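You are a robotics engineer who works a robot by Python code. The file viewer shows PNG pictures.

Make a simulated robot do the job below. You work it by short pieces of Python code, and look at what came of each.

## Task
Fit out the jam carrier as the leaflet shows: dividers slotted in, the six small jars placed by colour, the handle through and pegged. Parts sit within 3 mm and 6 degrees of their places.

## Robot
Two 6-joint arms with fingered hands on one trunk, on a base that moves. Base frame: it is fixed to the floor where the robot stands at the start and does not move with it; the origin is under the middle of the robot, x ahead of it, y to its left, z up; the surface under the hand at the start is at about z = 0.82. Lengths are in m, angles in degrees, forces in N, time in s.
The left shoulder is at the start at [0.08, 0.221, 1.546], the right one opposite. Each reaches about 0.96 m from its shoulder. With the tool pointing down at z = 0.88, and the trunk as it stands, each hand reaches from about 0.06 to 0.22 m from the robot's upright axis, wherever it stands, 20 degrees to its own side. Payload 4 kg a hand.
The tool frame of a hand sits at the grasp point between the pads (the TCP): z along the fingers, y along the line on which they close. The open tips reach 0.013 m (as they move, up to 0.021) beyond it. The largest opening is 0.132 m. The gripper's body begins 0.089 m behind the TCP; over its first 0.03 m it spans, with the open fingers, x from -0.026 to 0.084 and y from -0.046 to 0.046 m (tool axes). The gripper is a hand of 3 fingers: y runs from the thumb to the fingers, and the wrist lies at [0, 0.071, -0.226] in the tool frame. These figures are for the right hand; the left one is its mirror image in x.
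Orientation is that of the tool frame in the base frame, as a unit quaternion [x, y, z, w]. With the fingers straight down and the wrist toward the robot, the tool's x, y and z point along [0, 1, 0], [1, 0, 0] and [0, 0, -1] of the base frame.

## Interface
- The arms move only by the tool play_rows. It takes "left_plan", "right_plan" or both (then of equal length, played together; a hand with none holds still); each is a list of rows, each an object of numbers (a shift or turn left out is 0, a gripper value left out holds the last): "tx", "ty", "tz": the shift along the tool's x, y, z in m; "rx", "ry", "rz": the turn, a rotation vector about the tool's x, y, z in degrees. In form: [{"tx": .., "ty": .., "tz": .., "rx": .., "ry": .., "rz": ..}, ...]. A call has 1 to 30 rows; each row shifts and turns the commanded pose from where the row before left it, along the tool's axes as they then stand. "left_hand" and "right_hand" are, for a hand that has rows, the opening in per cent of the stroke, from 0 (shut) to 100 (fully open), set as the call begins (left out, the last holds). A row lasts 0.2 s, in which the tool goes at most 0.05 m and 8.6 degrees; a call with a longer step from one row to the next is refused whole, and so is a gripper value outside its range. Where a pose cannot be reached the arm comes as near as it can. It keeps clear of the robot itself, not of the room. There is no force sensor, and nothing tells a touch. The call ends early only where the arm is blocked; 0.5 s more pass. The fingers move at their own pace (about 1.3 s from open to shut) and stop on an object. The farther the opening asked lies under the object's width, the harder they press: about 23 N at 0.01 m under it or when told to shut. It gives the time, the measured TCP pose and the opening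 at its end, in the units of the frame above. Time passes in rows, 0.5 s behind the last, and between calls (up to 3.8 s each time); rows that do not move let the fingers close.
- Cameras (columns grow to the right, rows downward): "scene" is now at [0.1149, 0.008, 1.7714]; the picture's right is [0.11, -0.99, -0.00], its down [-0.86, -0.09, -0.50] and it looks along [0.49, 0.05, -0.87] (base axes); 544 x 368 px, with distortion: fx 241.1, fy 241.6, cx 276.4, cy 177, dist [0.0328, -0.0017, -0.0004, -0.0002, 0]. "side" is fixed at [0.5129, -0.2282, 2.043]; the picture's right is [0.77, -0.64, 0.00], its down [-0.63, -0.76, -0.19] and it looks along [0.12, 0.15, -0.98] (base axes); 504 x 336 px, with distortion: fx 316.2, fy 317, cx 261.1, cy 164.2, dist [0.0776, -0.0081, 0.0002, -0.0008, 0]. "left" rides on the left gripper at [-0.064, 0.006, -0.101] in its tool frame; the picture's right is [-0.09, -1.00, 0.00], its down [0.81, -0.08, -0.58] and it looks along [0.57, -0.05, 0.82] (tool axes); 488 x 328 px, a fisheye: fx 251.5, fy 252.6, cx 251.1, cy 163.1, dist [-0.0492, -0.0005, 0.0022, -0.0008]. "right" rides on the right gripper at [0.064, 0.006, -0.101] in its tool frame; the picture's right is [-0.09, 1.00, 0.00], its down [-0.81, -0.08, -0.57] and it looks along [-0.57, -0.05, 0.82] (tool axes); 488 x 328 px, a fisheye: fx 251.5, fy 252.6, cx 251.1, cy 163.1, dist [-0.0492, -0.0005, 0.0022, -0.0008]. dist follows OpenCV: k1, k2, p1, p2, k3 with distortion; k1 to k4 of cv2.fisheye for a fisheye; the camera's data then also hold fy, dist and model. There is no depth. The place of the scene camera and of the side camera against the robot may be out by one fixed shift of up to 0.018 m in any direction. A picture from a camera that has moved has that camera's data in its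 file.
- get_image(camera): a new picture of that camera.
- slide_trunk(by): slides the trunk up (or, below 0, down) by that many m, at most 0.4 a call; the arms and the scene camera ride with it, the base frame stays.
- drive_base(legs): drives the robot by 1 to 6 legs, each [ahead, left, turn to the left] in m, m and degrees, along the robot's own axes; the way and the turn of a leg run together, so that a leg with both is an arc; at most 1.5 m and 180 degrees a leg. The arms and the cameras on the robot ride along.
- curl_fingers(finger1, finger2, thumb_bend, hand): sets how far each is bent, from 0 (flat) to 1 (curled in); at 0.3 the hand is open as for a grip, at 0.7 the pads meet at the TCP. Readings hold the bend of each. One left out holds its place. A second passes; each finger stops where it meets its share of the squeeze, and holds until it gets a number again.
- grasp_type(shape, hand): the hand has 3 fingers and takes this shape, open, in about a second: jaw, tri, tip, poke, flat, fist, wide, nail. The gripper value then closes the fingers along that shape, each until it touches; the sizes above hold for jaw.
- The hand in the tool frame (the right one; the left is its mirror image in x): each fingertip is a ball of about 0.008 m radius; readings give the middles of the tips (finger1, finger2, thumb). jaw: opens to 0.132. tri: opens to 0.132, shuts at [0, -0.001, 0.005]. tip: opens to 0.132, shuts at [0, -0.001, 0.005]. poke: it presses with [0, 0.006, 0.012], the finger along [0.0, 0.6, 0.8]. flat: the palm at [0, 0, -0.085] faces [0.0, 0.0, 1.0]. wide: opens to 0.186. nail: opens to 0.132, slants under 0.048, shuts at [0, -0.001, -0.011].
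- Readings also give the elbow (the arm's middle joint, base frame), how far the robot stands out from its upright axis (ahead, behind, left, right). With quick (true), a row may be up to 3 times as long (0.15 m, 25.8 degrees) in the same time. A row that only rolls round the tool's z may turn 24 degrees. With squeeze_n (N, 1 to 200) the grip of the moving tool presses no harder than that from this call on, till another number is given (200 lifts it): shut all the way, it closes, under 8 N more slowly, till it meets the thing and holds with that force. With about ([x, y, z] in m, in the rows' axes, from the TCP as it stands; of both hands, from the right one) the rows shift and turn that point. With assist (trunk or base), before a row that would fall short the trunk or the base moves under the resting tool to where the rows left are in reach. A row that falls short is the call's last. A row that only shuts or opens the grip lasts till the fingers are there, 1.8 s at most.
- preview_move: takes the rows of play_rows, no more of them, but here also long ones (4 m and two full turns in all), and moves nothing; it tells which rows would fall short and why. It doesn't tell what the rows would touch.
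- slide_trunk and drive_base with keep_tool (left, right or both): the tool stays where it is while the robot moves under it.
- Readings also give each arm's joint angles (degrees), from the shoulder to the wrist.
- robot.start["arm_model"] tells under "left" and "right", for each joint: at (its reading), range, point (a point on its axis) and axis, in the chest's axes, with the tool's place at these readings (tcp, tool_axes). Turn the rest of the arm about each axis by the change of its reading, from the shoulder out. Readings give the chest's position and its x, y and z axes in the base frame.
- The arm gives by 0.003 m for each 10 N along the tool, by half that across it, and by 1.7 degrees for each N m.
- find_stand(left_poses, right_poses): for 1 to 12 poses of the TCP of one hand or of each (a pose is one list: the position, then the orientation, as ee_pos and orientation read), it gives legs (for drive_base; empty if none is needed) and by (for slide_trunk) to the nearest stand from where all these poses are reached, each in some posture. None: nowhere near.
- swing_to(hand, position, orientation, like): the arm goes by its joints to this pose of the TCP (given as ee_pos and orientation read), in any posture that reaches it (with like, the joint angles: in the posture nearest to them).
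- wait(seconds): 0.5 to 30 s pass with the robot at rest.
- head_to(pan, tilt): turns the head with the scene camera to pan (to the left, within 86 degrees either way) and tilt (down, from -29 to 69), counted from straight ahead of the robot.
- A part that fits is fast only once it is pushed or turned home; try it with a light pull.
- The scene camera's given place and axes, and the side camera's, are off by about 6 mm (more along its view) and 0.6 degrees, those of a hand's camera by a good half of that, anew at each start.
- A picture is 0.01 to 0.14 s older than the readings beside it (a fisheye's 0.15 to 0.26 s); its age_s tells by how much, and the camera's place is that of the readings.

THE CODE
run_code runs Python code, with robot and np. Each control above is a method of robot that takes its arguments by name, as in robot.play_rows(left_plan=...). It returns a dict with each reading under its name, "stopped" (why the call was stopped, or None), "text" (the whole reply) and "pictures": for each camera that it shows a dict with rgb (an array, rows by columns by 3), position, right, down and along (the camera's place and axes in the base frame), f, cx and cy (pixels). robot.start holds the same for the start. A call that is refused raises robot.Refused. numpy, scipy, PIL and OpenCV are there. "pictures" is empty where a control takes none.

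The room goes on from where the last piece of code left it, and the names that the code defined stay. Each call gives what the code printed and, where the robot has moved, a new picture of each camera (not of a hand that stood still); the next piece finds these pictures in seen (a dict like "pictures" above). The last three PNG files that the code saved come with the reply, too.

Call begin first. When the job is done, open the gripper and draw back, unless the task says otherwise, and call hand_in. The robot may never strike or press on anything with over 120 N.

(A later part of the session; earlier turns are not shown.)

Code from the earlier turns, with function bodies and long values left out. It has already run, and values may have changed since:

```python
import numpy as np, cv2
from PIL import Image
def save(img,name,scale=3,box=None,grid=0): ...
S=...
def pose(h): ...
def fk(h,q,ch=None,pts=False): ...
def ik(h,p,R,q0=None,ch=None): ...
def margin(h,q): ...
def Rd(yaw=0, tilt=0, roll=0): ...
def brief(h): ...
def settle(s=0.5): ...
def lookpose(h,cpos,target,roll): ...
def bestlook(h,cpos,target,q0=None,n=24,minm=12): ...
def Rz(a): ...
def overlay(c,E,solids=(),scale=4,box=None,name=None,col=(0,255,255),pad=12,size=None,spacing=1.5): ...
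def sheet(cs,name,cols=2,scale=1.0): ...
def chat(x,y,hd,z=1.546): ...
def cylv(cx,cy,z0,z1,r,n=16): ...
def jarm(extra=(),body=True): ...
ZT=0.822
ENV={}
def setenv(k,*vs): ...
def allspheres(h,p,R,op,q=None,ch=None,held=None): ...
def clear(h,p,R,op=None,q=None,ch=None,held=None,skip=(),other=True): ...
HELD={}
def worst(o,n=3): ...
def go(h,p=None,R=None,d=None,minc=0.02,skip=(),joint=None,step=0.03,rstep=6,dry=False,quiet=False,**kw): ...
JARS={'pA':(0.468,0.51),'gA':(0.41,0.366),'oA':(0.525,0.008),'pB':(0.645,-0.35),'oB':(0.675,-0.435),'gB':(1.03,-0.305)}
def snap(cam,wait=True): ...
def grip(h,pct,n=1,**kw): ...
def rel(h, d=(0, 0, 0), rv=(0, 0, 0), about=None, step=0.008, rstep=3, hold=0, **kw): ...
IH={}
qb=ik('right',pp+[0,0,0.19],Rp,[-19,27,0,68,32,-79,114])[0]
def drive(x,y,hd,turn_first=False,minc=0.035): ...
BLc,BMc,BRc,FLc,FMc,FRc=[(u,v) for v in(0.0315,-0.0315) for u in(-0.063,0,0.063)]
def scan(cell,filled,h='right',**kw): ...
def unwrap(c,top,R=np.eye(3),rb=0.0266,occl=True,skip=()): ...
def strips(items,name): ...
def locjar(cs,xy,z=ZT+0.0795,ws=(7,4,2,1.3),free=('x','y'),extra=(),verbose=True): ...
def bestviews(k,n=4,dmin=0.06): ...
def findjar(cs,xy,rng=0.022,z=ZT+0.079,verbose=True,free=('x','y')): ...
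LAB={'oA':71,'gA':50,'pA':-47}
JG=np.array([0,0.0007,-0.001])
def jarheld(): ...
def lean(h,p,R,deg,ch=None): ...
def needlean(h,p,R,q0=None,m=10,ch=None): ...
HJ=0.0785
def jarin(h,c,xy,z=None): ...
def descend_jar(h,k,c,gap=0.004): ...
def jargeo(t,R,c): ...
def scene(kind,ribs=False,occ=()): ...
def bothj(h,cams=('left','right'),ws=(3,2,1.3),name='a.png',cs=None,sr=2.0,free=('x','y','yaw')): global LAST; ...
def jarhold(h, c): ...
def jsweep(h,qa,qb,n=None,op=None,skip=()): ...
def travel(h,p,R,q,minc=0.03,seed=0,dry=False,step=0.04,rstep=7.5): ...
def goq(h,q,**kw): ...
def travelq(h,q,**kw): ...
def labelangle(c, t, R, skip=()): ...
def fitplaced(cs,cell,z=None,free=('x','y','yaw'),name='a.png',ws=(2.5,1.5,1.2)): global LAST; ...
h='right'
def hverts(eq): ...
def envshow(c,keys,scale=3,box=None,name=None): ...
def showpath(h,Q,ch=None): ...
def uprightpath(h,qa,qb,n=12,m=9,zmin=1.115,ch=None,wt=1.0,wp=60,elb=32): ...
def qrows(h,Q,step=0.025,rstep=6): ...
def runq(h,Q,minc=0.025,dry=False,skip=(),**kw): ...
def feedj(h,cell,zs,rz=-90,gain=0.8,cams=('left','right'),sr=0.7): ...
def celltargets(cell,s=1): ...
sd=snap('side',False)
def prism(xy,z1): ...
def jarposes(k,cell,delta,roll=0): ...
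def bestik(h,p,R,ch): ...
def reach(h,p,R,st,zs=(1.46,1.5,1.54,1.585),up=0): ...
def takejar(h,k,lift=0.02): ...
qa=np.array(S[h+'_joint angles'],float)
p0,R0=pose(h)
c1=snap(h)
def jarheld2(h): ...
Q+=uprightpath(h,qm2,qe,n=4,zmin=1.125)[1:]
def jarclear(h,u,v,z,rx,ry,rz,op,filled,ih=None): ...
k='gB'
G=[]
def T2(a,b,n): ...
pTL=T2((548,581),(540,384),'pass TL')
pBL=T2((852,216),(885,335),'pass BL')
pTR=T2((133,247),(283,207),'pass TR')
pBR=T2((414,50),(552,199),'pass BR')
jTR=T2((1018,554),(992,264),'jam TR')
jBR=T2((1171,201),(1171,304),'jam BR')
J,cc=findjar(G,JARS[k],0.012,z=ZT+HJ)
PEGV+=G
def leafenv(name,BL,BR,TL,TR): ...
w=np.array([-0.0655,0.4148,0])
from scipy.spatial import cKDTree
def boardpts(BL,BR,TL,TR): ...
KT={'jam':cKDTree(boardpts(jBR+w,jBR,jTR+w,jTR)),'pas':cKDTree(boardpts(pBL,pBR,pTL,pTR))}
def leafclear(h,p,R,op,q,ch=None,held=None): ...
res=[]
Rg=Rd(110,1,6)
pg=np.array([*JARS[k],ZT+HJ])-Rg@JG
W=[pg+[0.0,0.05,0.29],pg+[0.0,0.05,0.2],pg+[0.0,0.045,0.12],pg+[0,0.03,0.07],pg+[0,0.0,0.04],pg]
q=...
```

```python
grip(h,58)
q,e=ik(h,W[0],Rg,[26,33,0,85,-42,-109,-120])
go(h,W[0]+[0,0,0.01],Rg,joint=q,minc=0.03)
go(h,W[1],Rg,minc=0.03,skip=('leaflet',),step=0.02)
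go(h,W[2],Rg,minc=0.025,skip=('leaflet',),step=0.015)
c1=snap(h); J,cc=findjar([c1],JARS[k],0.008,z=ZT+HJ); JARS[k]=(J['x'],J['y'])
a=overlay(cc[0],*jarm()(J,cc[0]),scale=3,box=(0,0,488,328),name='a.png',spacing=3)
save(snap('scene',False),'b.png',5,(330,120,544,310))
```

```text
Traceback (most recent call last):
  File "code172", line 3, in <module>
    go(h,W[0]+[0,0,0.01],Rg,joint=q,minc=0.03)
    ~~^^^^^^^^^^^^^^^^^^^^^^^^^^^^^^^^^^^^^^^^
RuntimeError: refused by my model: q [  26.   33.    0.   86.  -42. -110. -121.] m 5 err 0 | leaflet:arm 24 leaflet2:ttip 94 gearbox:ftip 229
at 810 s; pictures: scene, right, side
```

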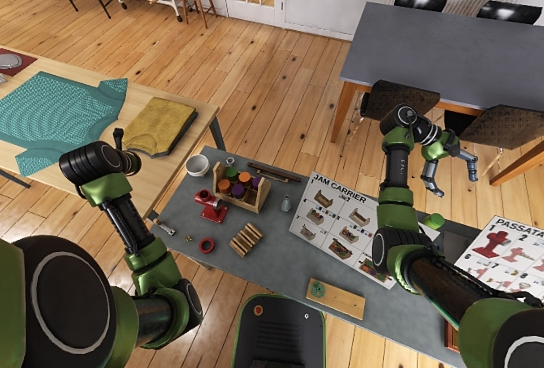

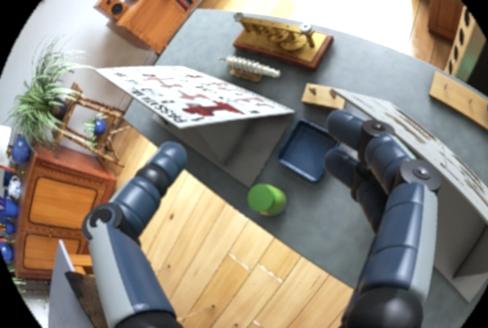

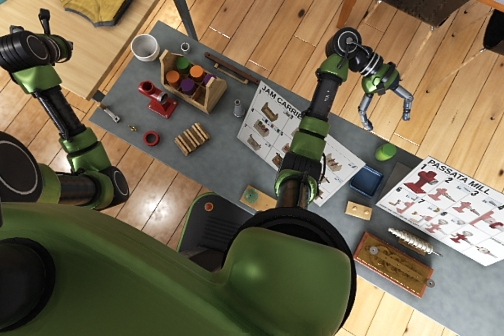

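```python
_D=np.array([[np.cos(a)*np.cos(e),np.sin(a)*np.cos(e),np.sin(e)] for e in np.radians([-30,0,30,60]) for a in np.radians(np.arange(0,360,30))]+[[0,0,1.]])
def tighten(k_):
    out=[]
    for eq in ENV[k_]:
        v=hverts(eq); out.append(np.vstack([eq,np.c_[_D,-(v@_D.T).max(0)]]))
    ENV[k_]=out
for k_ in('leaflet','leaflet2'): tighten(k_)
go(h,W[0]+[0,0,0.005],Rg,joint=q,minc=0.03)
go(h,W[1],Rg,minc=0.03,step=0.02)
go(h,W[2],Rg,minc=0.025,step=0.015)
c1=snap(h); J,cc=findjar([c1],JARS[k],0.008,z=ZT+HJ); JARS[k]=(J['x'],J['y'])
a=overlay(cc[0],*jarm()(J,cc[0]),scale=3,box=(0,0,488,328),name='a.png',spacing=3)
save(snap('scene',False),'b.png',5,(330,120,544,310))
```

```text
right t 813 [ 1.0374 -0.2656  1.1933] err [ 1.  -1.2 -1.2] 0.4 deg q [  26.   33.    0.   86.  -42. -110. -121.] m 5 err 0 | leaflet:arm 92 leaflet2:ttip 120 gearbox:ftip 229
right t 815 [ 1.0345 -0.2626  1.1022] err [-1.9  1.8  2.7] 0.4 deg q [  25.   29.    0.   76.  -40.  -99. -111.] m 5 err 0 | leaflet2:ttip 70 leaflet:arm 109 gB:ftip 186
right t 817 [ 1.0365 -0.271   1.0183] err [ 0.1 -1.6 -1.2] 0.6 deg q [  26.   28.    0.   64.  -39.  -89. -104.] m 15 err 0 | leaflet2:thumb 59 leaflet:arm 81 gB:ftip 106
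n 31 med px 0.28 x=1.0369(0.0003) y=-0.3125(0.0003)
at 817 s; pictures: scene, right, side, a.png, b.png
```

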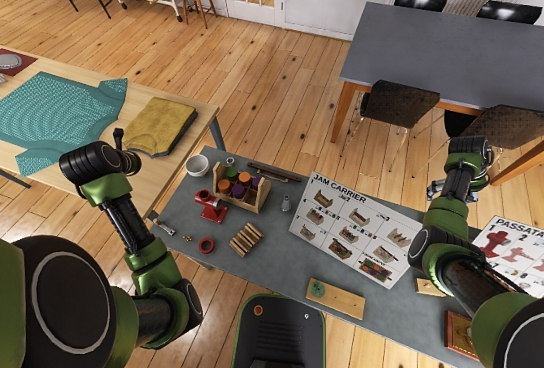

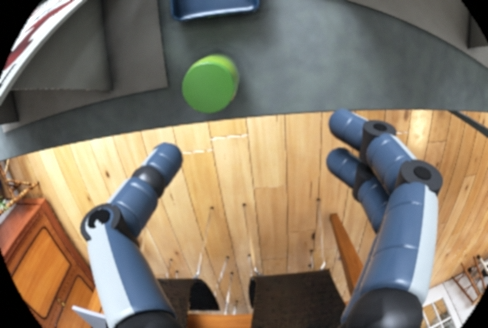

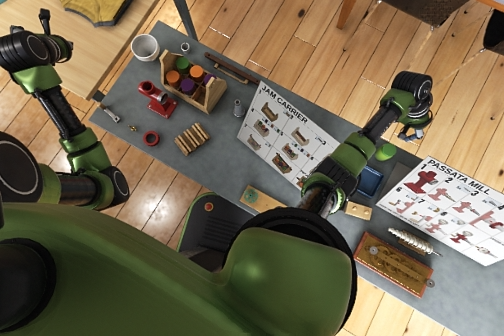

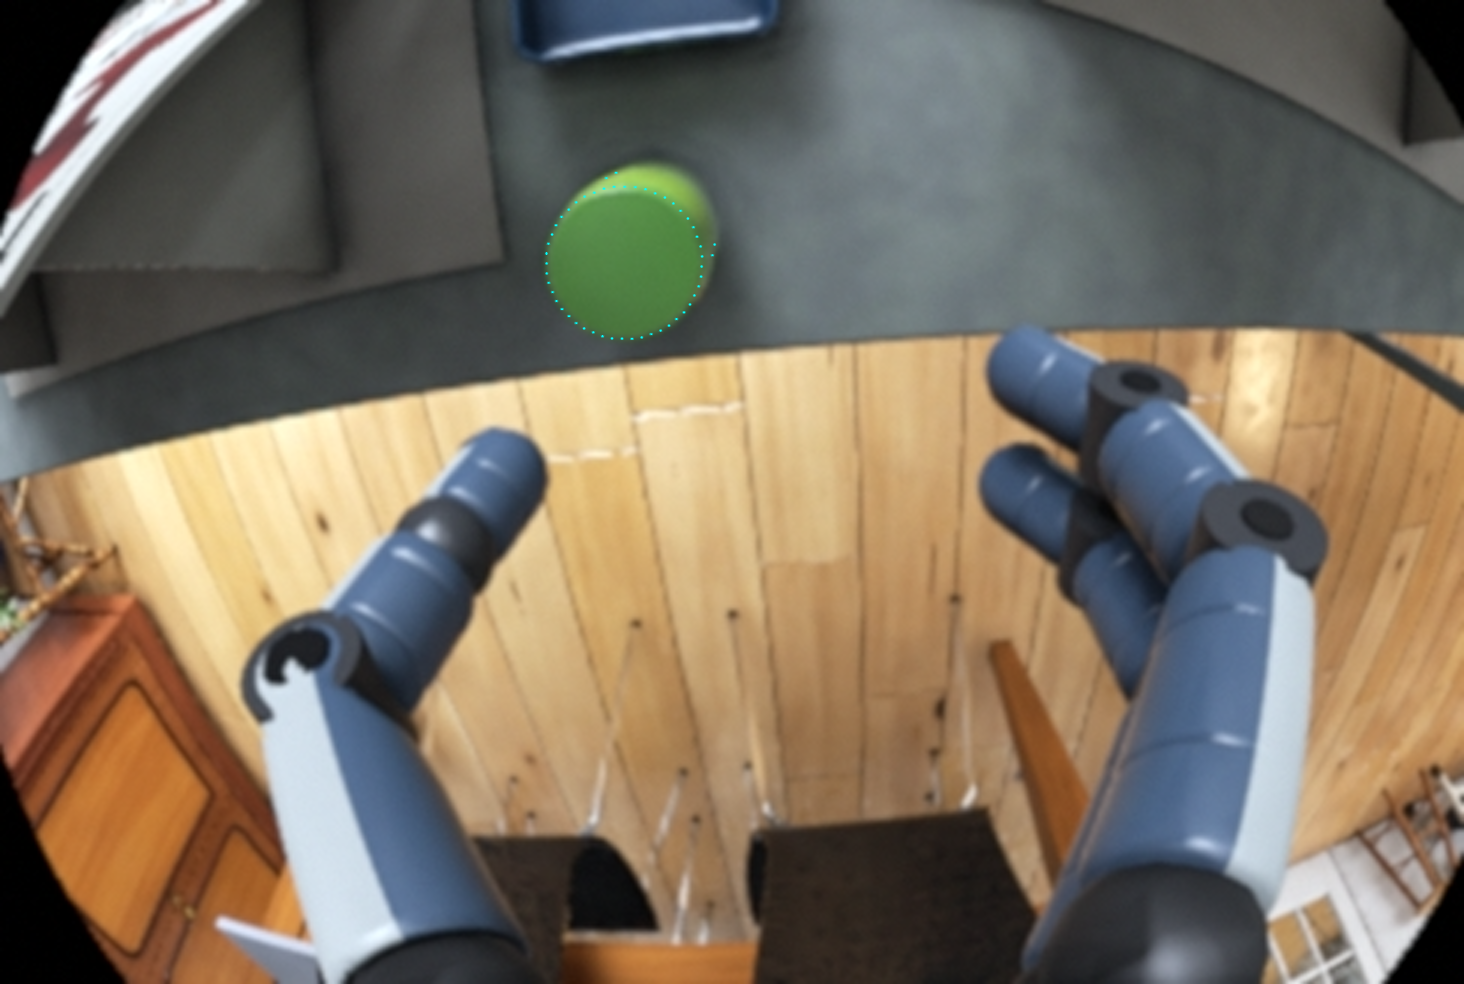

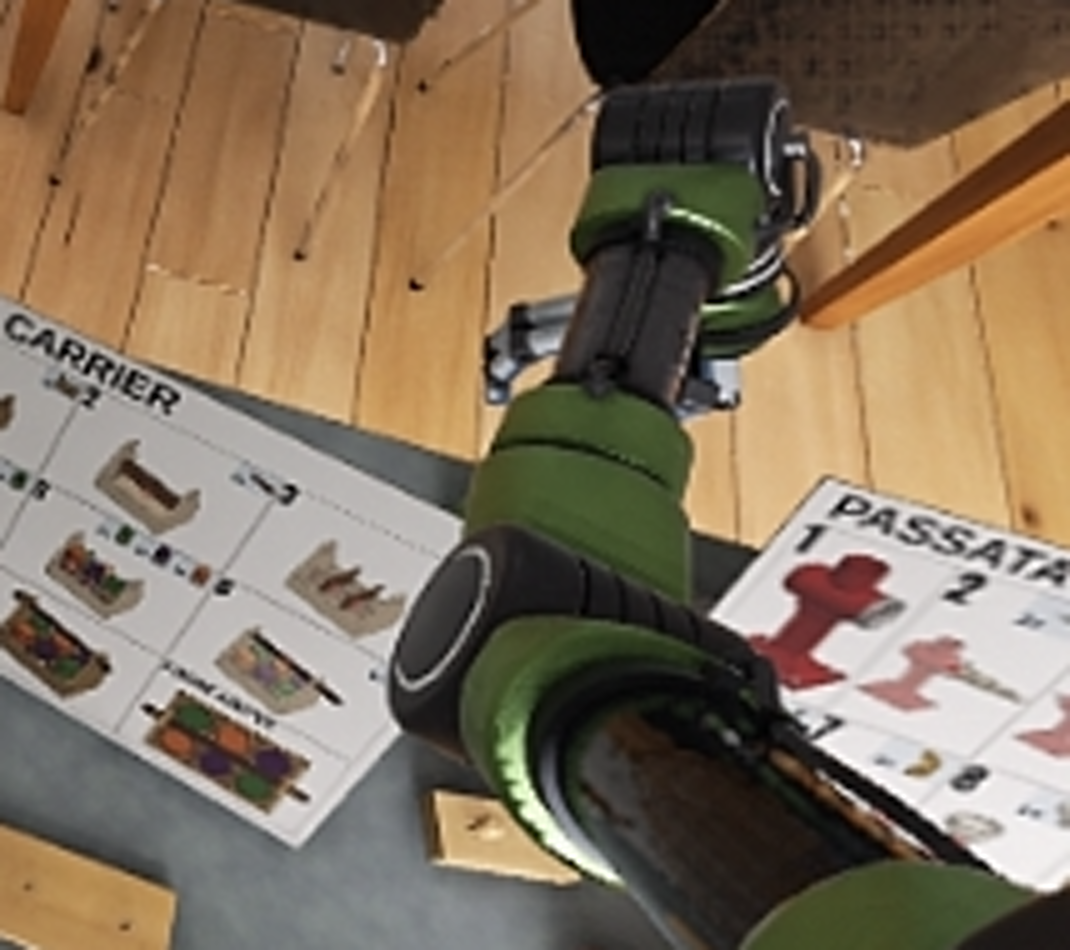

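```python
setenv(k,cylv(*JARS[k],ZT,ZT+HJ,0.027)); pg=np.array([*JARS[k],ZT+HJ])-Rg@JG
go(h,pg+[0,0.03,0.07],Rg,minc=0.02,step=0.012)
go(h,pg+[0,0.003,0.035],Rg,minc=0.015,step=0.008)
c1=snap(h)
c4,J,cf=descend_jar(h,k,c1)
overlay(cf,*jarm()(J,cf),scale=3,box=(0,0,488,328),name='a.png',spacing=3); brief(h)
sheet([save(snap('scene',False),None,4,(330,120,544,310))[:760,:800],save(snap('side',False),None,4,(290,70,504,260))[:760,:800]],'b.png')
```

```text
right t 819 [ 1.039  -0.2824  0.9683] err [ 1.9  0.8 -1.2] 0.4 deg q [ 27.  29.   0.  53. -40. -81. -99.] m 26 err 0 | gB:ftip 56 leaflet2:thumb 56 leaflet:arm 69
right t 820 [ 1.0363 -0.3113  0.9365] err [-0.8 -1.1  2. ] 0.4 deg q [ 30.  31.   0.  44. -41. -74. -96.] m 34 err 0 | gB:ftip 21 leaflet2:palm 35 tray:ftip 54
to go [ 0.0017 -0.0016 -0.0357]
to go [-0.0006 -0.     -0.0036]
to go [ 0.0006  0.0002 -0.0015] jar [ 1.0375 -0.3123  0.9005]
t 823.8 right p [ 1.0368 -0.3129  0.9007] z [-0.109 -0.025 -0.994] yaw 109.9 open 0.0765 q [30.7, 36.1, 0.0, 29.3, -43.5, -66.3, -89.2]
at 824 s; pictures: scene, right, side, a.png, b.png
```

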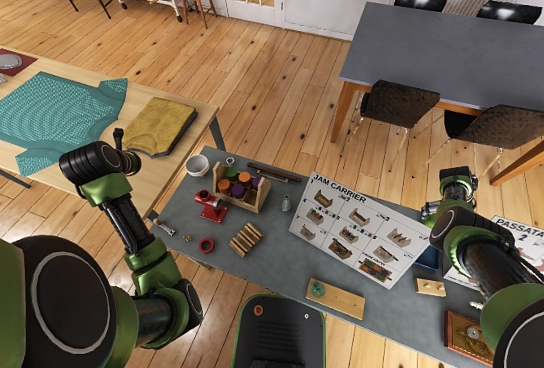

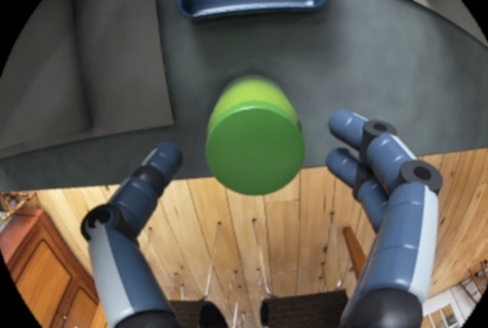

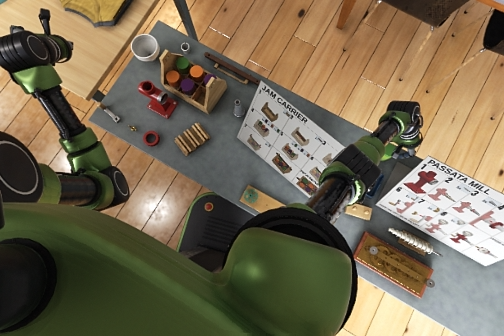

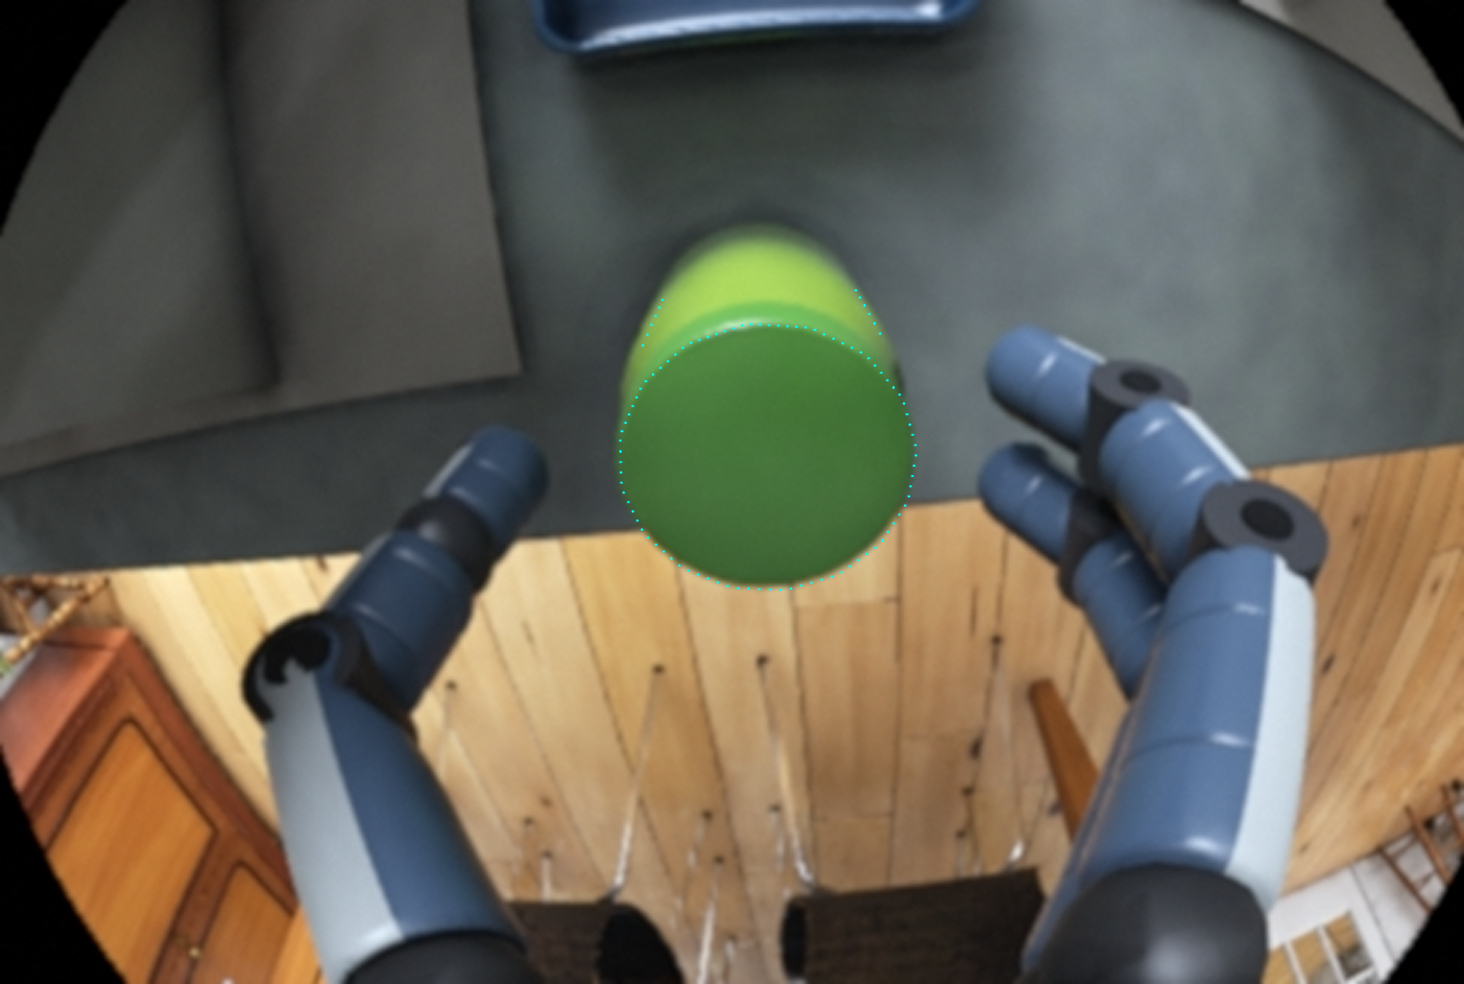

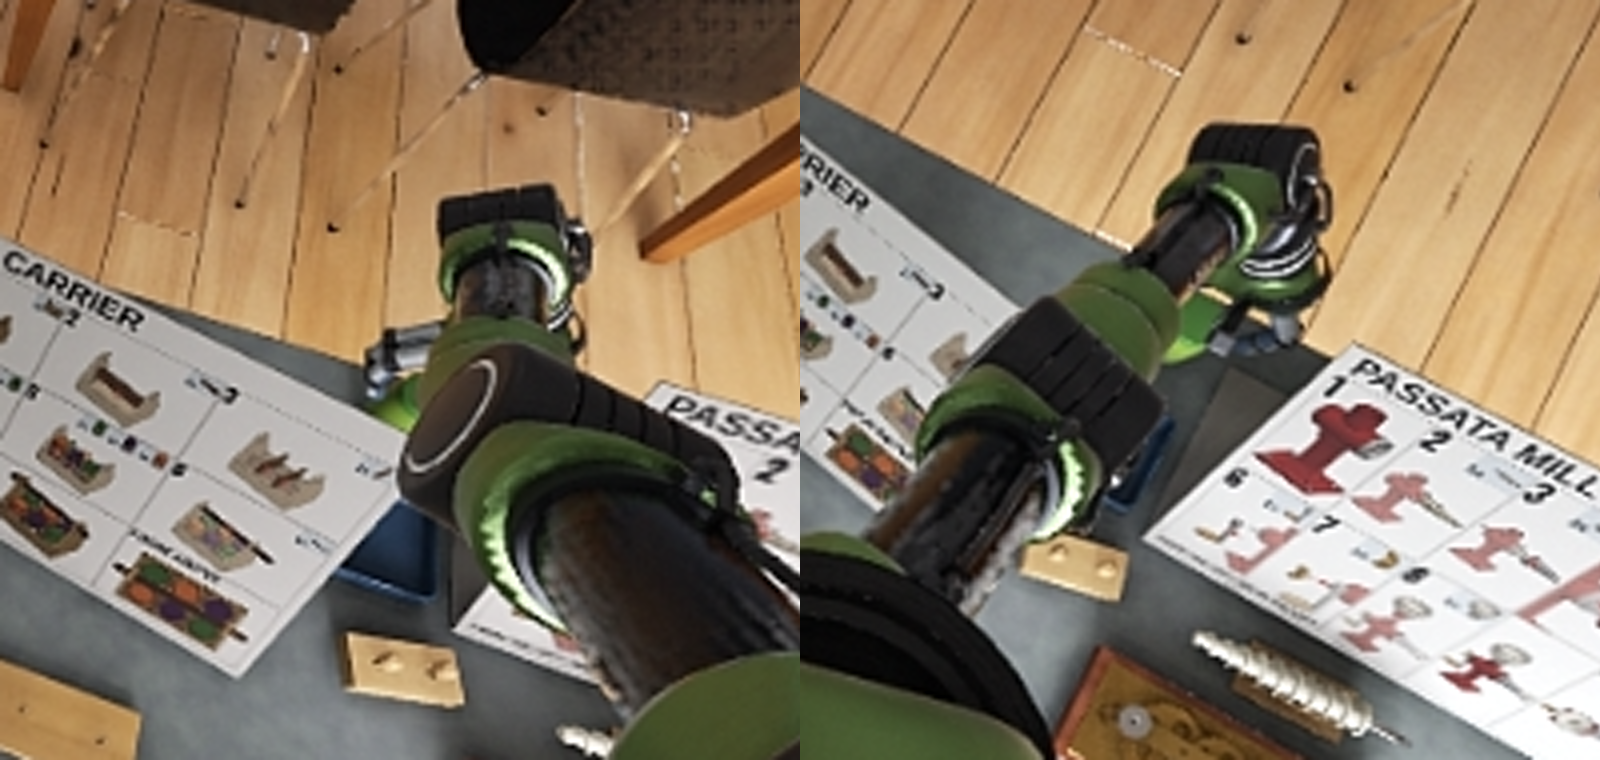

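```python
rel(h,dd:=np.array([0.0005,0.0002,-0.0015]))
c=takejar(h,k,lift=0.015); HELD[h]=jarheld2(h)
go(h,pg+[-0.02,0.035,0.07],Rg,minc=0.01,step=0.012,skip=('table',))
go(h,pg+[-0.04,0.045,0.16],Rg,minc=0.02,step=0.02)
pt=pg+[-0.04,0.045,0.315]; Rl=Rz(25)@Rg; print(ik(h,pt,Rl))
go(h,pt,Rl,minc=0.03,step=0.02)
c=snap(h); ih,a1=jarhold(h,c); Image.fromarray(a1).save('a.png')
```

```text
[ 1.0385 -0.3108  0.9005] [-0.0006  0.0011  0.001 ] 0.0421
[ 0.0003  0.002  -0.002 ]
held: change mm [ 0.3 -0.  -0.1] deg [1.4 1.8 0.2] open 0.0417
right t 832 [ 1.0184 -0.2797  0.9701] err [ 1.3 -1.5  0.6] 0.4 deg q [  27.   25.    0.   60.  -40.  -83. -100.] m 32 err 0 | tray:held 36 leaflet2:palm 38 leaflet:arm 59
right t 833 [ 0.9952 -0.2668  1.0602] err [-1.9  1.4  0.7] 0.4 deg q [  25.   21.    0.   81.  -40.  -98. -110.] m 17 err 0 | tray:held 35 leaflet2:thumb 48 leaflet:arm 64
(array([  25.4076,   24.7164,    0.    ,  103.196 ,  -35.2297, -103.8477, -143.799 ]), 8.915005697289744e-13)
right t 836 [ 0.9992 -0.268   1.213 ] err [ 2.1  0.2 -1.5] 0.3 deg q [  25.   25.    0.  103.  -35. -104. -144.] m 11 err 0 | leaflet2:thumb 59 leaflet:arm 87 tray:held 112
held: change mm [ 0.7 -0.8 -0.4] deg [0.4 1.1 0.1] open 0.0419
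at 836 s; pictures: scene, right, side, a.png
```

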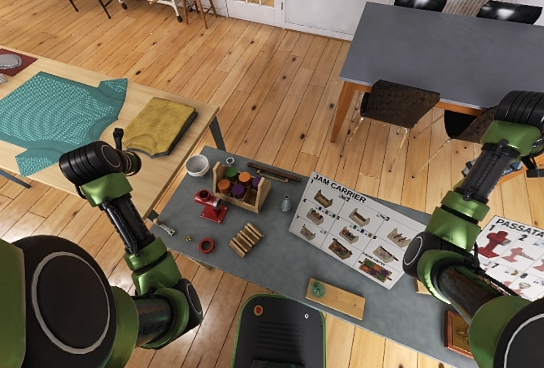

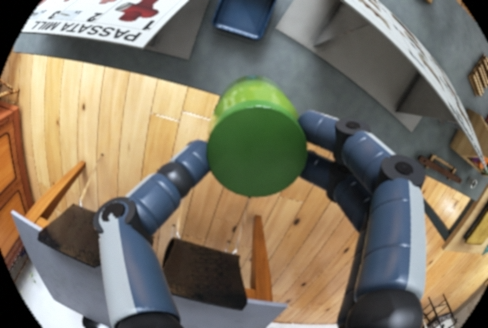

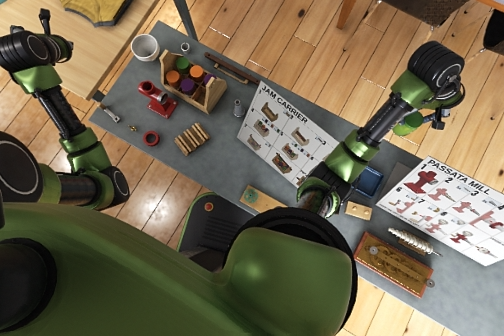

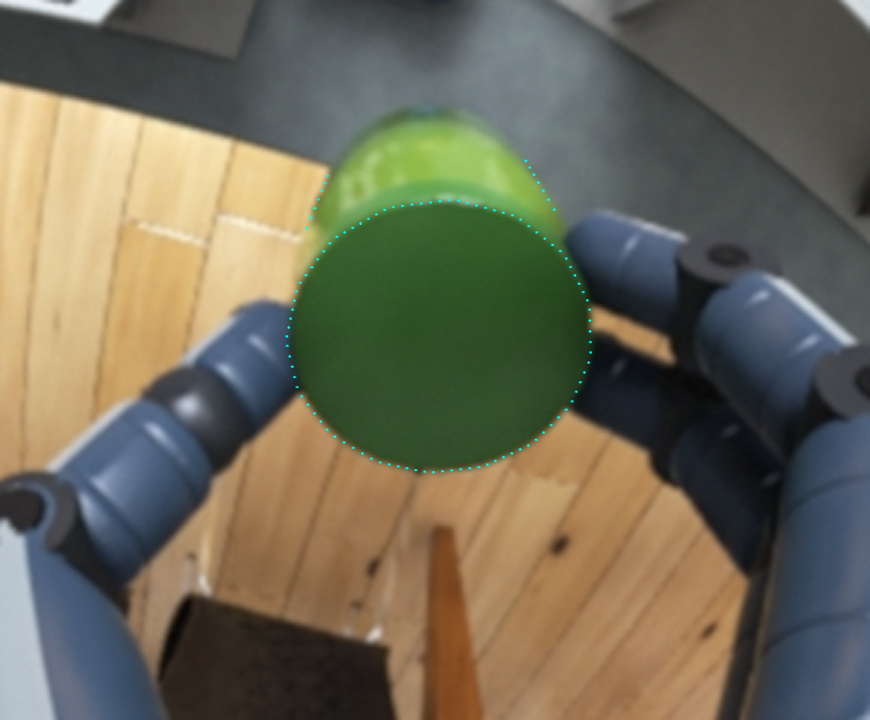

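```python
res=[]
st=(0.12,0.031,35)
for xy in [(0.66,-0.36),(0.69,-0.40),(0.57,0.03),(0.57,0.10)]:
    for Y1 in range(0,360,15):
        R1=Rd(Y1,1,6); R2=Rd(Y1-188,1,6); t=np.array([*xy,ZT+HJ])
        out=[]
        for R in (R1,R2):
            m,z,q=reach(h,t-R@JG,R,st,zs=(1.55,1.585),up=0.012)
            if m<8: break
            o=clear(h,t-R@JG,R,0.075,q,chat(*st,z)); out.append((m,z,q.round(0),min(v[0] for v in o.values()),worst(o,1)))
        else: res.append((min(a[0] for a in out),xy,Y1,out))
res.sort(key=lambda a:-a[0])
for r in res[:12]: print(round(r[0]),r[1],r[2],[(a[1],a[2].tolist(),a[4]) for a in r[3]])
pg_,Rg_,pp,Rp=jarposes(k,FRc,-20,6); print(reach(h,pp,Rp,st,up=0.15))
```

```text
26 (0.69, -0.4) 60 [(1.585, [65.0, 23.0, 0.0, 51.0, -40.0, -82.0, -83.0], 'leaflet:finger 40'), (1.55, [81.0, 14.0, 0.0, 71.0, 39.0, -86.0, 77.0], 'leaflet:ttip 43')]
26 (0.69, -0.4) 240 [(1.585, [81.0, 17.0, 0.0, 60.0, 39.0, -85.0, 66.0], 'leaflet:ttip 42'), (1.585, [65.0, 25.0, 0.0, 47.0, -38.0, -86.0, -77.0], 'pegblock:finger 41')]
26 (0.66, -0.36) 60 [(1.585, [62.0, 14.0, 0.0, 64.0, -39.0, -87.0, -84.0], 'gearboard:finger 42'), (1.585, [80.0, 7.0, 0.0, 74.0, 40.0, -83.0, 75.0], 'leaflet:ttip 49')]
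24 (0.69, -0.4) 75 [(1.585, [64.0, 19.0, 0.0, 57.0, -41.0, -75.0, -96.0], 'leaflet:finger 39'), (1.585, [81.0, 19.0, 0.0, 57.0, 37.0, -89.0, 60.0], 'leaflet:ttip 43')]
24 (0.69, -0.4) 45 [(1.585, [66.0, 27.0, 0.0, 44.0, -36.0, -89.0, -71.0], 'pegblock:finger 34'), (1.55, [80.0, 11.0, 0.0, 75.0, 39.0, -77.0, 90.0], 'pegblock:ttip 41')]
22 (0.57, 0.1) 135 [(1.585, [-14.0, -2.0, 0.0, 84.0, -38.0, -91.0, -86.0], 'rack:ftip 38'), (1.585, [9.0, -9.0, 0.0, 91.0, 39.0, -86.0, 73.0], 'rack:ttip 39')]
22 (0.66, -0.36) 240 [(1.585, [80.0, 8.0, 0.0, 72.0, 39.0, -87.0, 68.0], 'gearboard:thumb 50'), (1.585, [63.0, 16.0, 0.0, 62.0, -37.0, -91.0, -78.0], 'leaflet:finger 42')]
22 (0.66, -0.36) 75 [(1.585, [62.0, 11.0, 0.0, 68.0, -40.0, -79.0, -96.0], 'gearboard:finger 37'), (1.585, [80.0, 10.0, 0.0, 70.0, 38.0, -91.0, 63.0], 'gearboard:thumb 48')]
21 (0.69, -0.4) 225 [(1.55, [81.0, 12.0, 0.0, 73.0, 39.0, -82.0, 83.0], 'leaflet:thumb 44'), (1.585, [66.0, 29.0, 0.0, 41.0, -34.0, -92.0, -65.0], 'pegblock:finger 26')]
20 (0.69, -0.4) 255 [(1.585, [81.0, 21.0, 0.0, 54.0, 35.0, -93.0, 53.0], 'leaflet:ttip 47'), (1.585, [64.0, 21.0, 0.0, 53.0, -40.0, -79.0, -89.0], 'leaflet:finger 36')]
20 (0.57, 0.03) 135 [(1.585, [-6.0, -10.0, 0.0, 92.0, -39.0, -86.0, -92.0], 'gearboard:ttip 48'), (1.585, [21.0, -12.0, 0.0, 94.0, 38.0, -94.0, 63.0], 'gearboard:finger 34')]
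19 (0.57, 0.03) 120 [(1.585, [-5.0, -7.0, 0.0, 90.0, -38.0, -94.0, -82.0], 'gearboard:thumb 40'), (1.585, [21.0, -15.0, 0.0, 96.0, 40.0, -84.0, 75.0], 'gearboard:finger 34')]
(29.301792610684444, 1.585, array([ -22.8323,   24.1886,    0.    ,   51.0562,  -40.292 ,  -64.0285, -108.252 ]))
at 836 s; pictures: none, as the robot has not moved
```

```python
p0,R0=pose(h); go(h,[0.90,-0.27,1.225],Rz(-10)@R0,minc=0.035,step=0.02)
drive(0.12,0.031,35,minc=0.04)
STG=np.array([0.665,-0.375,ZT+HJ]); Rj=Rz(240-167+0)   # jar's own axes at the staging spot
R1=Rd(240,1,6); 
qa=np.array(S[h+'_joint angles'],float); brief(h)
qb,e=ik(h,STG-R1@JG+[0,0,0.10],R1,[80,8,0,90,39,-100,80]); print(qb,e)
Q=[]; q=qa
for p_,yaw in (((0.68,-0.16,1.16),105),((0.66,-0.26,1.07),70),((0.665,-0.33,1.0),35),((0.665,-0.36,0.975),0),((0.665,-0.37,0.965),-30),((0.665,-0.375,0.965),-60),((0.665,-0.375,0.965),-90),((0.665,-0.375,0.96),-120)):
    Rl,q,deg=needlean(h,np.array(p_),Rd(yaw,1,6),q,m=7); Q.append(q)
showpath(h,Q)
```

```text
Traceback (most recent call last):
  File "code177", line 1, in <module>
    p0,R0=pose(h); go(h,[0.90,-0.27,1.225],Rz(-10)@R0,minc=0.035,step=0.02)
                   ~~^^^^^^^^^^^^^^^^^^^^^^^^^^^^^^^^^^^^^^^^^^^^^^^^^^^^^^
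RuntimeError: refused by my model: q [  23.   15.    0.  121.  -43. -115. -141.] m 0 err 3 | leaflet:held 61 leaflet2:held 108 gearbox:held 193
at 836 s; pictures: none, as the robot has not moved
```

```python
p0,R0=pose(h); go(h,[0.92,-0.27,1.22],Rz(8)@R0,minc=0.035,step=0.02)
drive(0.12,0.031,35,minc=0.04)
STG=np.array([0.665,-0.375,ZT+HJ])
R1=Rd(240,1,6); 
qa=np.array(S[h+'_joint angles'],float); brief(h)
Q=[]; q=qa
for p_,yaw in (((0.69,-0.16,1.16),115),((0.665,-0.26,1.07),75),((0.665,-0.33,1.0),35),((0.665,-0.36,0.975),0),((0.665,-0.37,0.965),-30),((0.665,-0.375,0.965),-60),((0.665,-0.375,0.965),-90),((0.665,-0.375,0.96),-120)):
    Rl,q,deg=needlean(h,np.array(p_),Rd(yaw,1,6),q,m=7); Q.append(q)
showpath(h,Q)
```

```text
right t 838 [ 0.9186 -0.2707  1.2201] err [-1.4 -0.7  0.1] 0.3 deg q [  24.   15.    0.  120.  -33. -107. -152.] m 8 err 0 | leaflet:held 66 leaflet2:held 108 gearbox:held 190
drive leaflet:r-held 57 edge:trunk 94 legL:base 140
base [0.1234, 0.0286, 34.9] chest [0.1266, 0.0279, 1.5842]
t 839.6 right p [ 0.7436 -0.0946  1.2189] z [-0.08  -0.073 -0.994] yaw 142.9 open 0.0419 q [24.7, 13.8, 0.0, 121.6, -32.8, -107.1, -152.7]
[  32.    4.    0.  123.  -41. -107. -132.] [ 0.69 -0.16  1.16] tilt 4 g in tool [-0.06  0.01  1.  ] leaflet:held 107 tray:held 211 pegblock:held 214
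[  48.    1.    0.  110.  -42. -107. -102.] [ 0.665 -0.26   1.07 ] tilt 0 g in tool [-0. -0.  1.] leaflet:held 93 tray:held 124 gearboard:held 126
[  60.    2.    0.   98.  -34. -106.  -64.] [ 0.665 -0.33   1.   ] tilt 13 g in tool [ 0.18 -0.14  0.97] gearboard:held 59 leaflet:held 61 pegblock:held 74
[  68.    3.    0.   93.  -18. -108.  -35.] [ 0.665 -0.36   0.975] tilt 22 g in tool [ 0.14 -0.35  0.93] pegblock:held 48 leaflet:held 59 table:held 74
[  74.    2.    0.   92.   -0. -107.  -11.] [ 0.665 -0.37   0.965] tilt 28 g in tool [-0.04 -0.47  0.88] pegblock:held 51 leaflet:held 60 table:held 65
[  79.    3.    0.   91.   18. -106.   13.] [ 0.665 -0.375  0.965] tilt 28 g in tool [-0.25 -0.39  0.89] pegblock:held 54 table:held 64 leaflet:held 64
[  81.    8.    0.   84.   33. -108.   45.] [ 0.665 -0.375  0.965] tilt 15 g in tool [-0.23 -0.11  0.97] pegblock:held 61 table:held 63 leaflet:held 66
[ 81.   8.   0.  83.  39. -97.  74.] [ 0.665 -0.375  0.96 ] tilt 6 g in tool [-0.1  -0.02  0.99] table:held 60 pegblock:held 64 leaflet:held 67
at 840 s; pictures: scene, right, left, side
```

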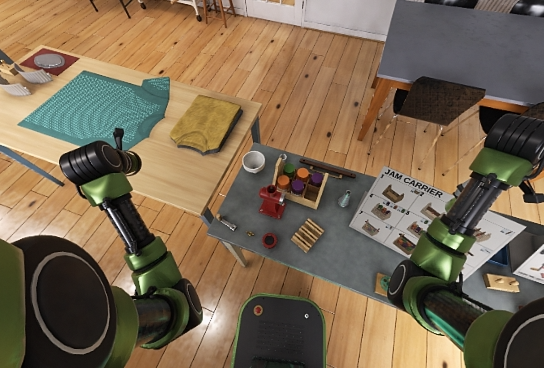

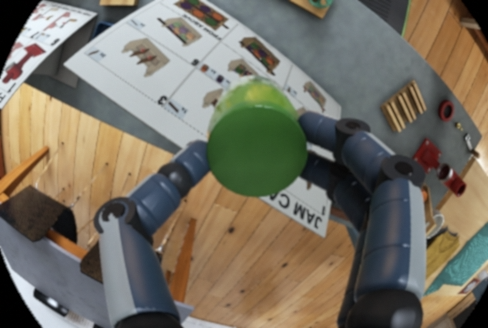

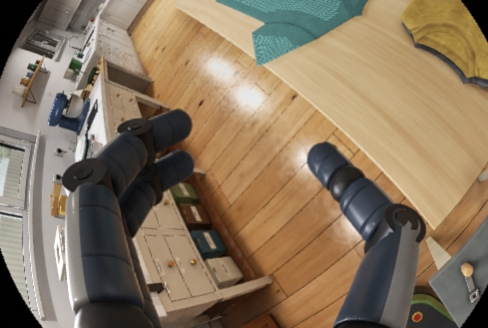

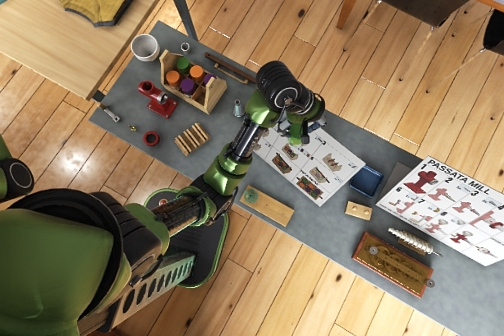

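```python
runq(h,Q,minc=0.03)
c=snap(h); ih,a1=jarhold(h,c); Image.fromarray(a1).save('a.png')
# tool pose that stands the jar upright
Rj=pose(h)[1]@IH[h][1]; yawj=np.degrees(np.arctan2(Rj[1,0],Rj[0,0])); R1=Rz(yawj)@IH[h][1].T; p1=STG-R1@IH[h][0]; print(yawj)
go(h,p1+[0,0,0.02],R1,minc=0.01,step=0.01)
go(h,p1+[0,0,0.005],R1,minc=0.0,step=0.004,skip=('table',))
c=snap(h); ih,a2=jarhold(h,c); sheet([a1,a2],'a.png'); PEGV.append(c); print(c['tool'][0]+c['tool'][1]@IH[h][0])
```

```text
rows 49 pegblock:held 41 leaflet:held 50 gearboard:held 59
t 850.5 right p [ 0.6681 -0.3698  0.9609] z [ 0.087 -0.069 -0.994] yaw -120.2 open 0.0419 q [81.3, 7.8, 0.0, 83.4, 39.3, -96.3, 74.2]
held: change mm [ 1.8 -1.4 -1. ] deg [-0.1 -1.1 -0. ] open 0.0419
72.94474770222232
right t 853 [ 0.666  -0.3751  0.9157] err [ 0.1 -1.8 -2.8] 0.2 deg q [ 81.   9.   0.  74.  39. -90.  69.] m 19 err 0 | table:held 18 leaflet:held 54 pegblock:held 60
right t 854 [ 0.6648 -0.3715  0.9058] err [-1.1  1.8  2.3] 0.2 deg q [ 81.  10.   0.  70.  39. -88.  68.] m 25 err 0 | leaflet:held 54 pegblock:held 62 gearboard:thumb 66
held: change mm [ 2.  -1.5 -1.1] deg [-0.6  0.4 -0.1] open 0.0419
[ 0.6648 -0.3729  0.9074]
at 854 s; pictures: scene, right, left, side, a.png
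```

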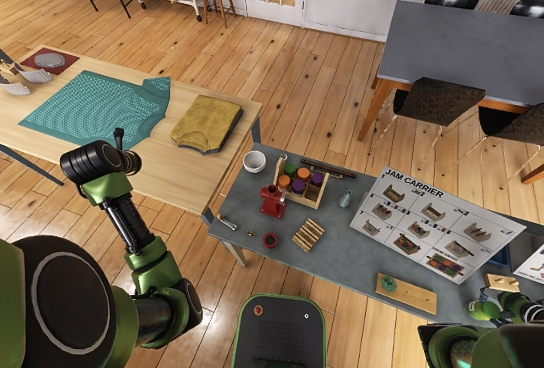

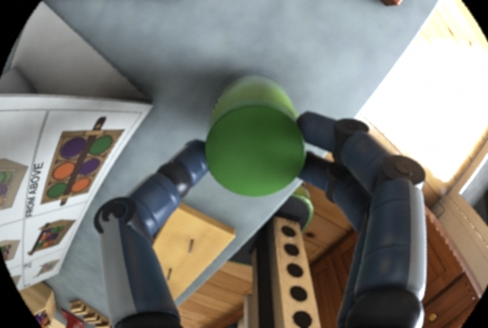

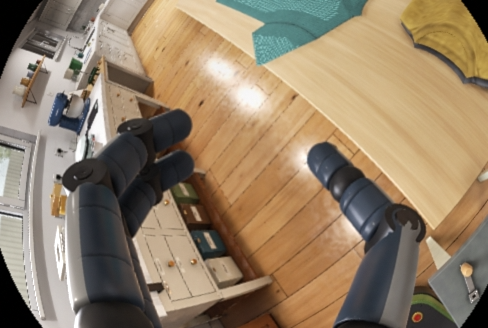

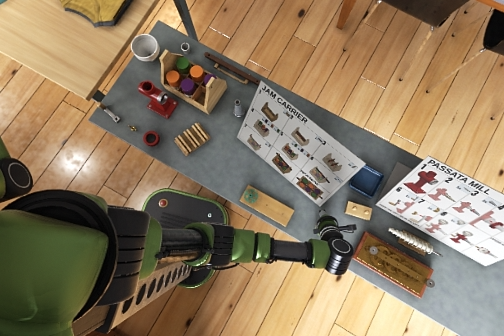

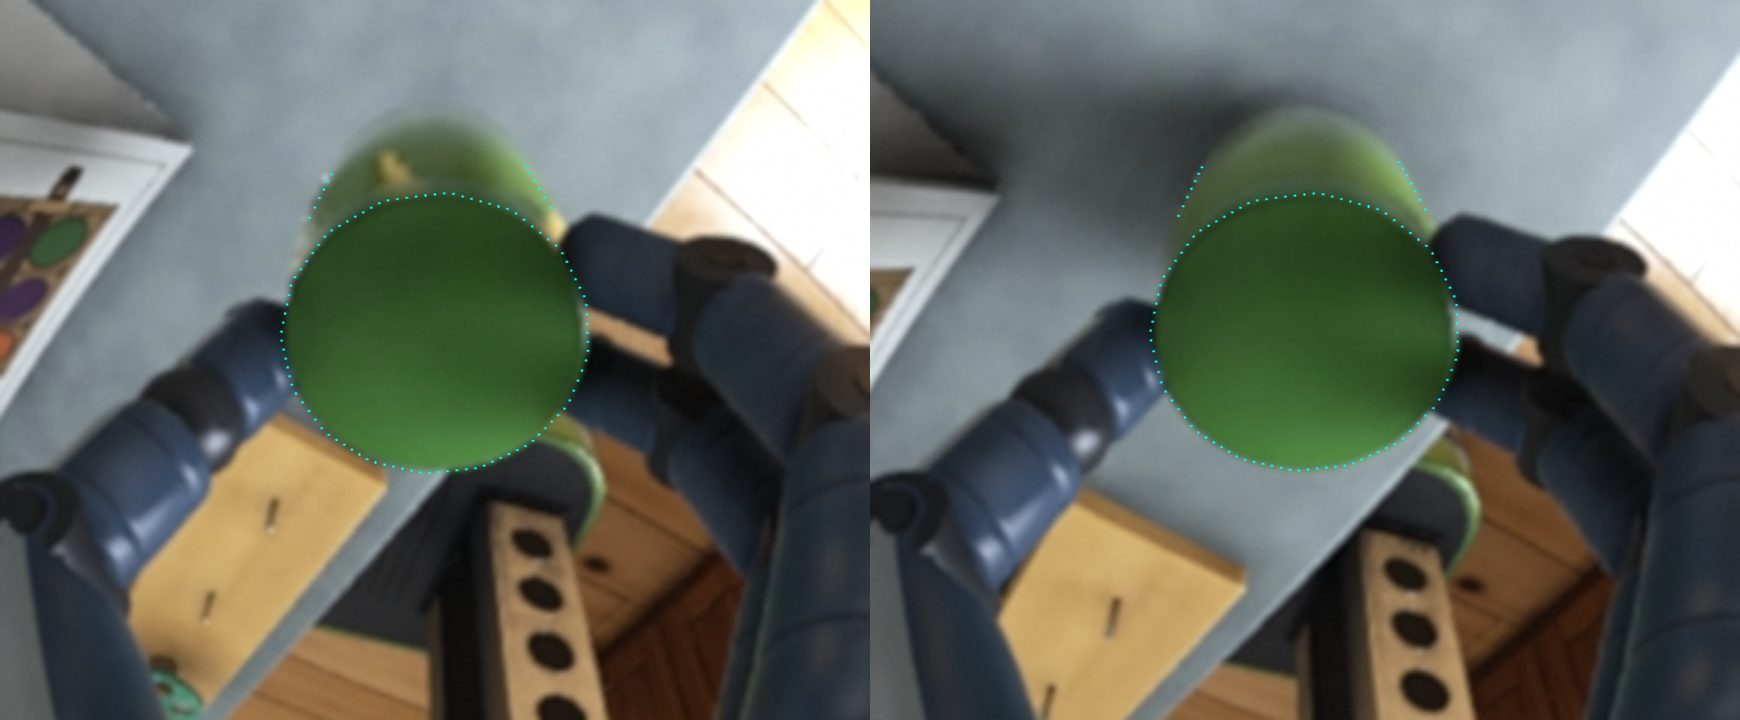

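```python
rel(h,[0,0,-0.004],step=0.002); settle(); print(pose(h)[0])
rel(h,[0,0,0.8987-pose(h)[0][2]],step=0.0015); settle(); print(pose(h)[0])
grip(h,50,3); HELD.pop(h); grip(h,62,2)
c=snap(h); J,cf,P,dd=jarin(h,c,STG[:2]); JARS[k]=tuple(P[:2]); setenv(k,cylv(*JARS[k],ZT,ZT+HJ,0.027)); print(P); LAB[k]=yawj
rel(h,[0,0,0.03],step=0.008); go(h,d=[0,0,0.04],minc=0.01)
b=bestlook(h,[0.66,-0.24,1.075],[0.665,-0.37,0.86],q0=[60,0,0,100,0,-70,-60]); print(b[0],b[2].round(0),worst(clear(h,b[0],b[1],None,b[2])))
for roll in range(0,360,20):
    p_,R_=lookpose(h,[0.655,-0.24,1.075],[0.665,-0.37,0.86],roll)
    for q0 in ([60,0,0,100,0,-70,-100],[60,0,0,100,0,-70,100]):
        q,e=ik(h,p_,R_,q0)
        if e<1 and margin(h,q)>8 and q[1]>-20: print(roll,q.round(0),worst(clear(h,p_,R_,None,q))); break
```

```text
[ 0.6657 -0.3712  0.9005]
[ 0.6645 -0.3717  0.8984]
[ 0.6661 -0.3731  0.9005]
right t 862 [ 0.6654 -0.371   0.9681] err [ 0.2  0.3 -2. ] 0.2 deg q [ 81.   8.   0.  84.  39. -97.  75.] m 18 err 0 | gB:ftip 16 leaflet:ttip 65 gearboard:ttip 67
[ 0.6675 -0.3001  0.9717] [ 71. -10.   0. 102.  20. -92.  16.] gearboard:ttip 69 gB:ttip 76 leaflet:ftip 96
20 [  32.   -6.    0.   77.  -84.  -57. -147.] gB:ftip 58 leaflet:thumb 65 gearboard:ftip 85
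40 [  32.    1.    0.   69.  -84.  -72. -133.] leaflet:box 52 gB:ftip 65 gearboard:ftip 77
60 [  34.    8.    0.   62.  -81.  -85. -120.] leaflet:arm 41 gB:ftip 70 gearboard:ftip 71
80 [  37.   14.    0.   57.  -76.  -96. -108.] leaflet:arm 19 gearboard:ftip 68 gB:ftip 74
100 [  41.   18.    0.   55.  -68. -105.  -97.] leaflet:arm 12 gearboard:ftip 67 gB:ftip 72
240 [  71.   -5.    0.   99.   14. -104.    3.] gearboard:ttip 72 gB:ttip 74 leaflet:ftip 86
260 [ 72. -11.   0. 103.  22. -89.  16.] gearboard:ttip 69 gB:ttip 76 leaflet:ttip 97
280 [ 70. -17.   0. 104.  27. -70.  28.] gearboard:ttip 70 gB:ttip 74 leaflet:ttip 83
340 [ 43. -19.   0.  93. -51. -23. 154.] gB:ttip 57 leaflet:ttip 63 gearboard:ttip 88
at 862 s; pictures: scene, right, side
```

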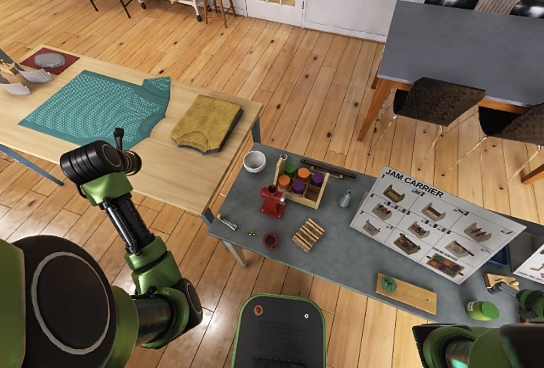

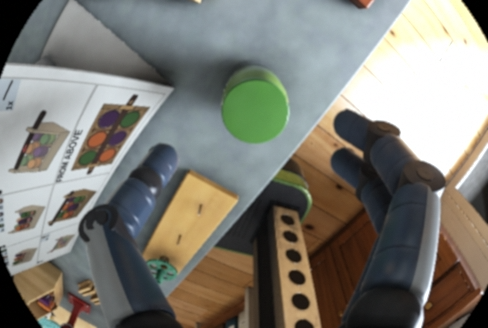

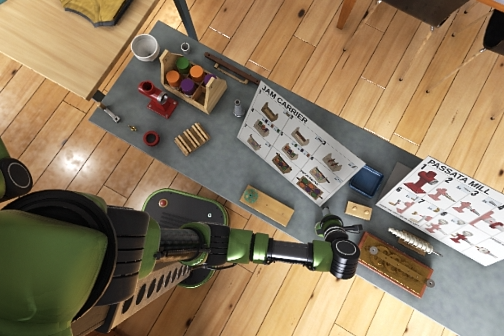

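```python
travel(h,*b); v4=snap(h); PEGV.append(v4)
J,cc=findjar([v4],JARS[k],0.006,z=ZT+HJ)
im=labelangle(cc[0],np.array([J['x'],J['y'],ZT+HJ]),np.eye(3),skip=(k,)); strips([(k,np.roll(im,-180,1))],'b.png'); print(LAB[k])
```

```text
right t 865 [ 0.6664 -0.2995  0.9735] err [-1.1  0.6  1.8] 0.3 deg q [ 71. -10.   0. 102.  20. -92.  16.] m 18 err 0 | gB:ttip 38 gearboard:ttip 69 pegblock:ftip 80
n 39 med px 0.50 x=0.6677(0.0003) y=-0.3744(0.0003)
label edges: rise 95 (11) fall 138 (-25) -> middle by rise 150, by fall 83
72.94474770222232
at 865 s; pictures: scene, right, side, b.png
```

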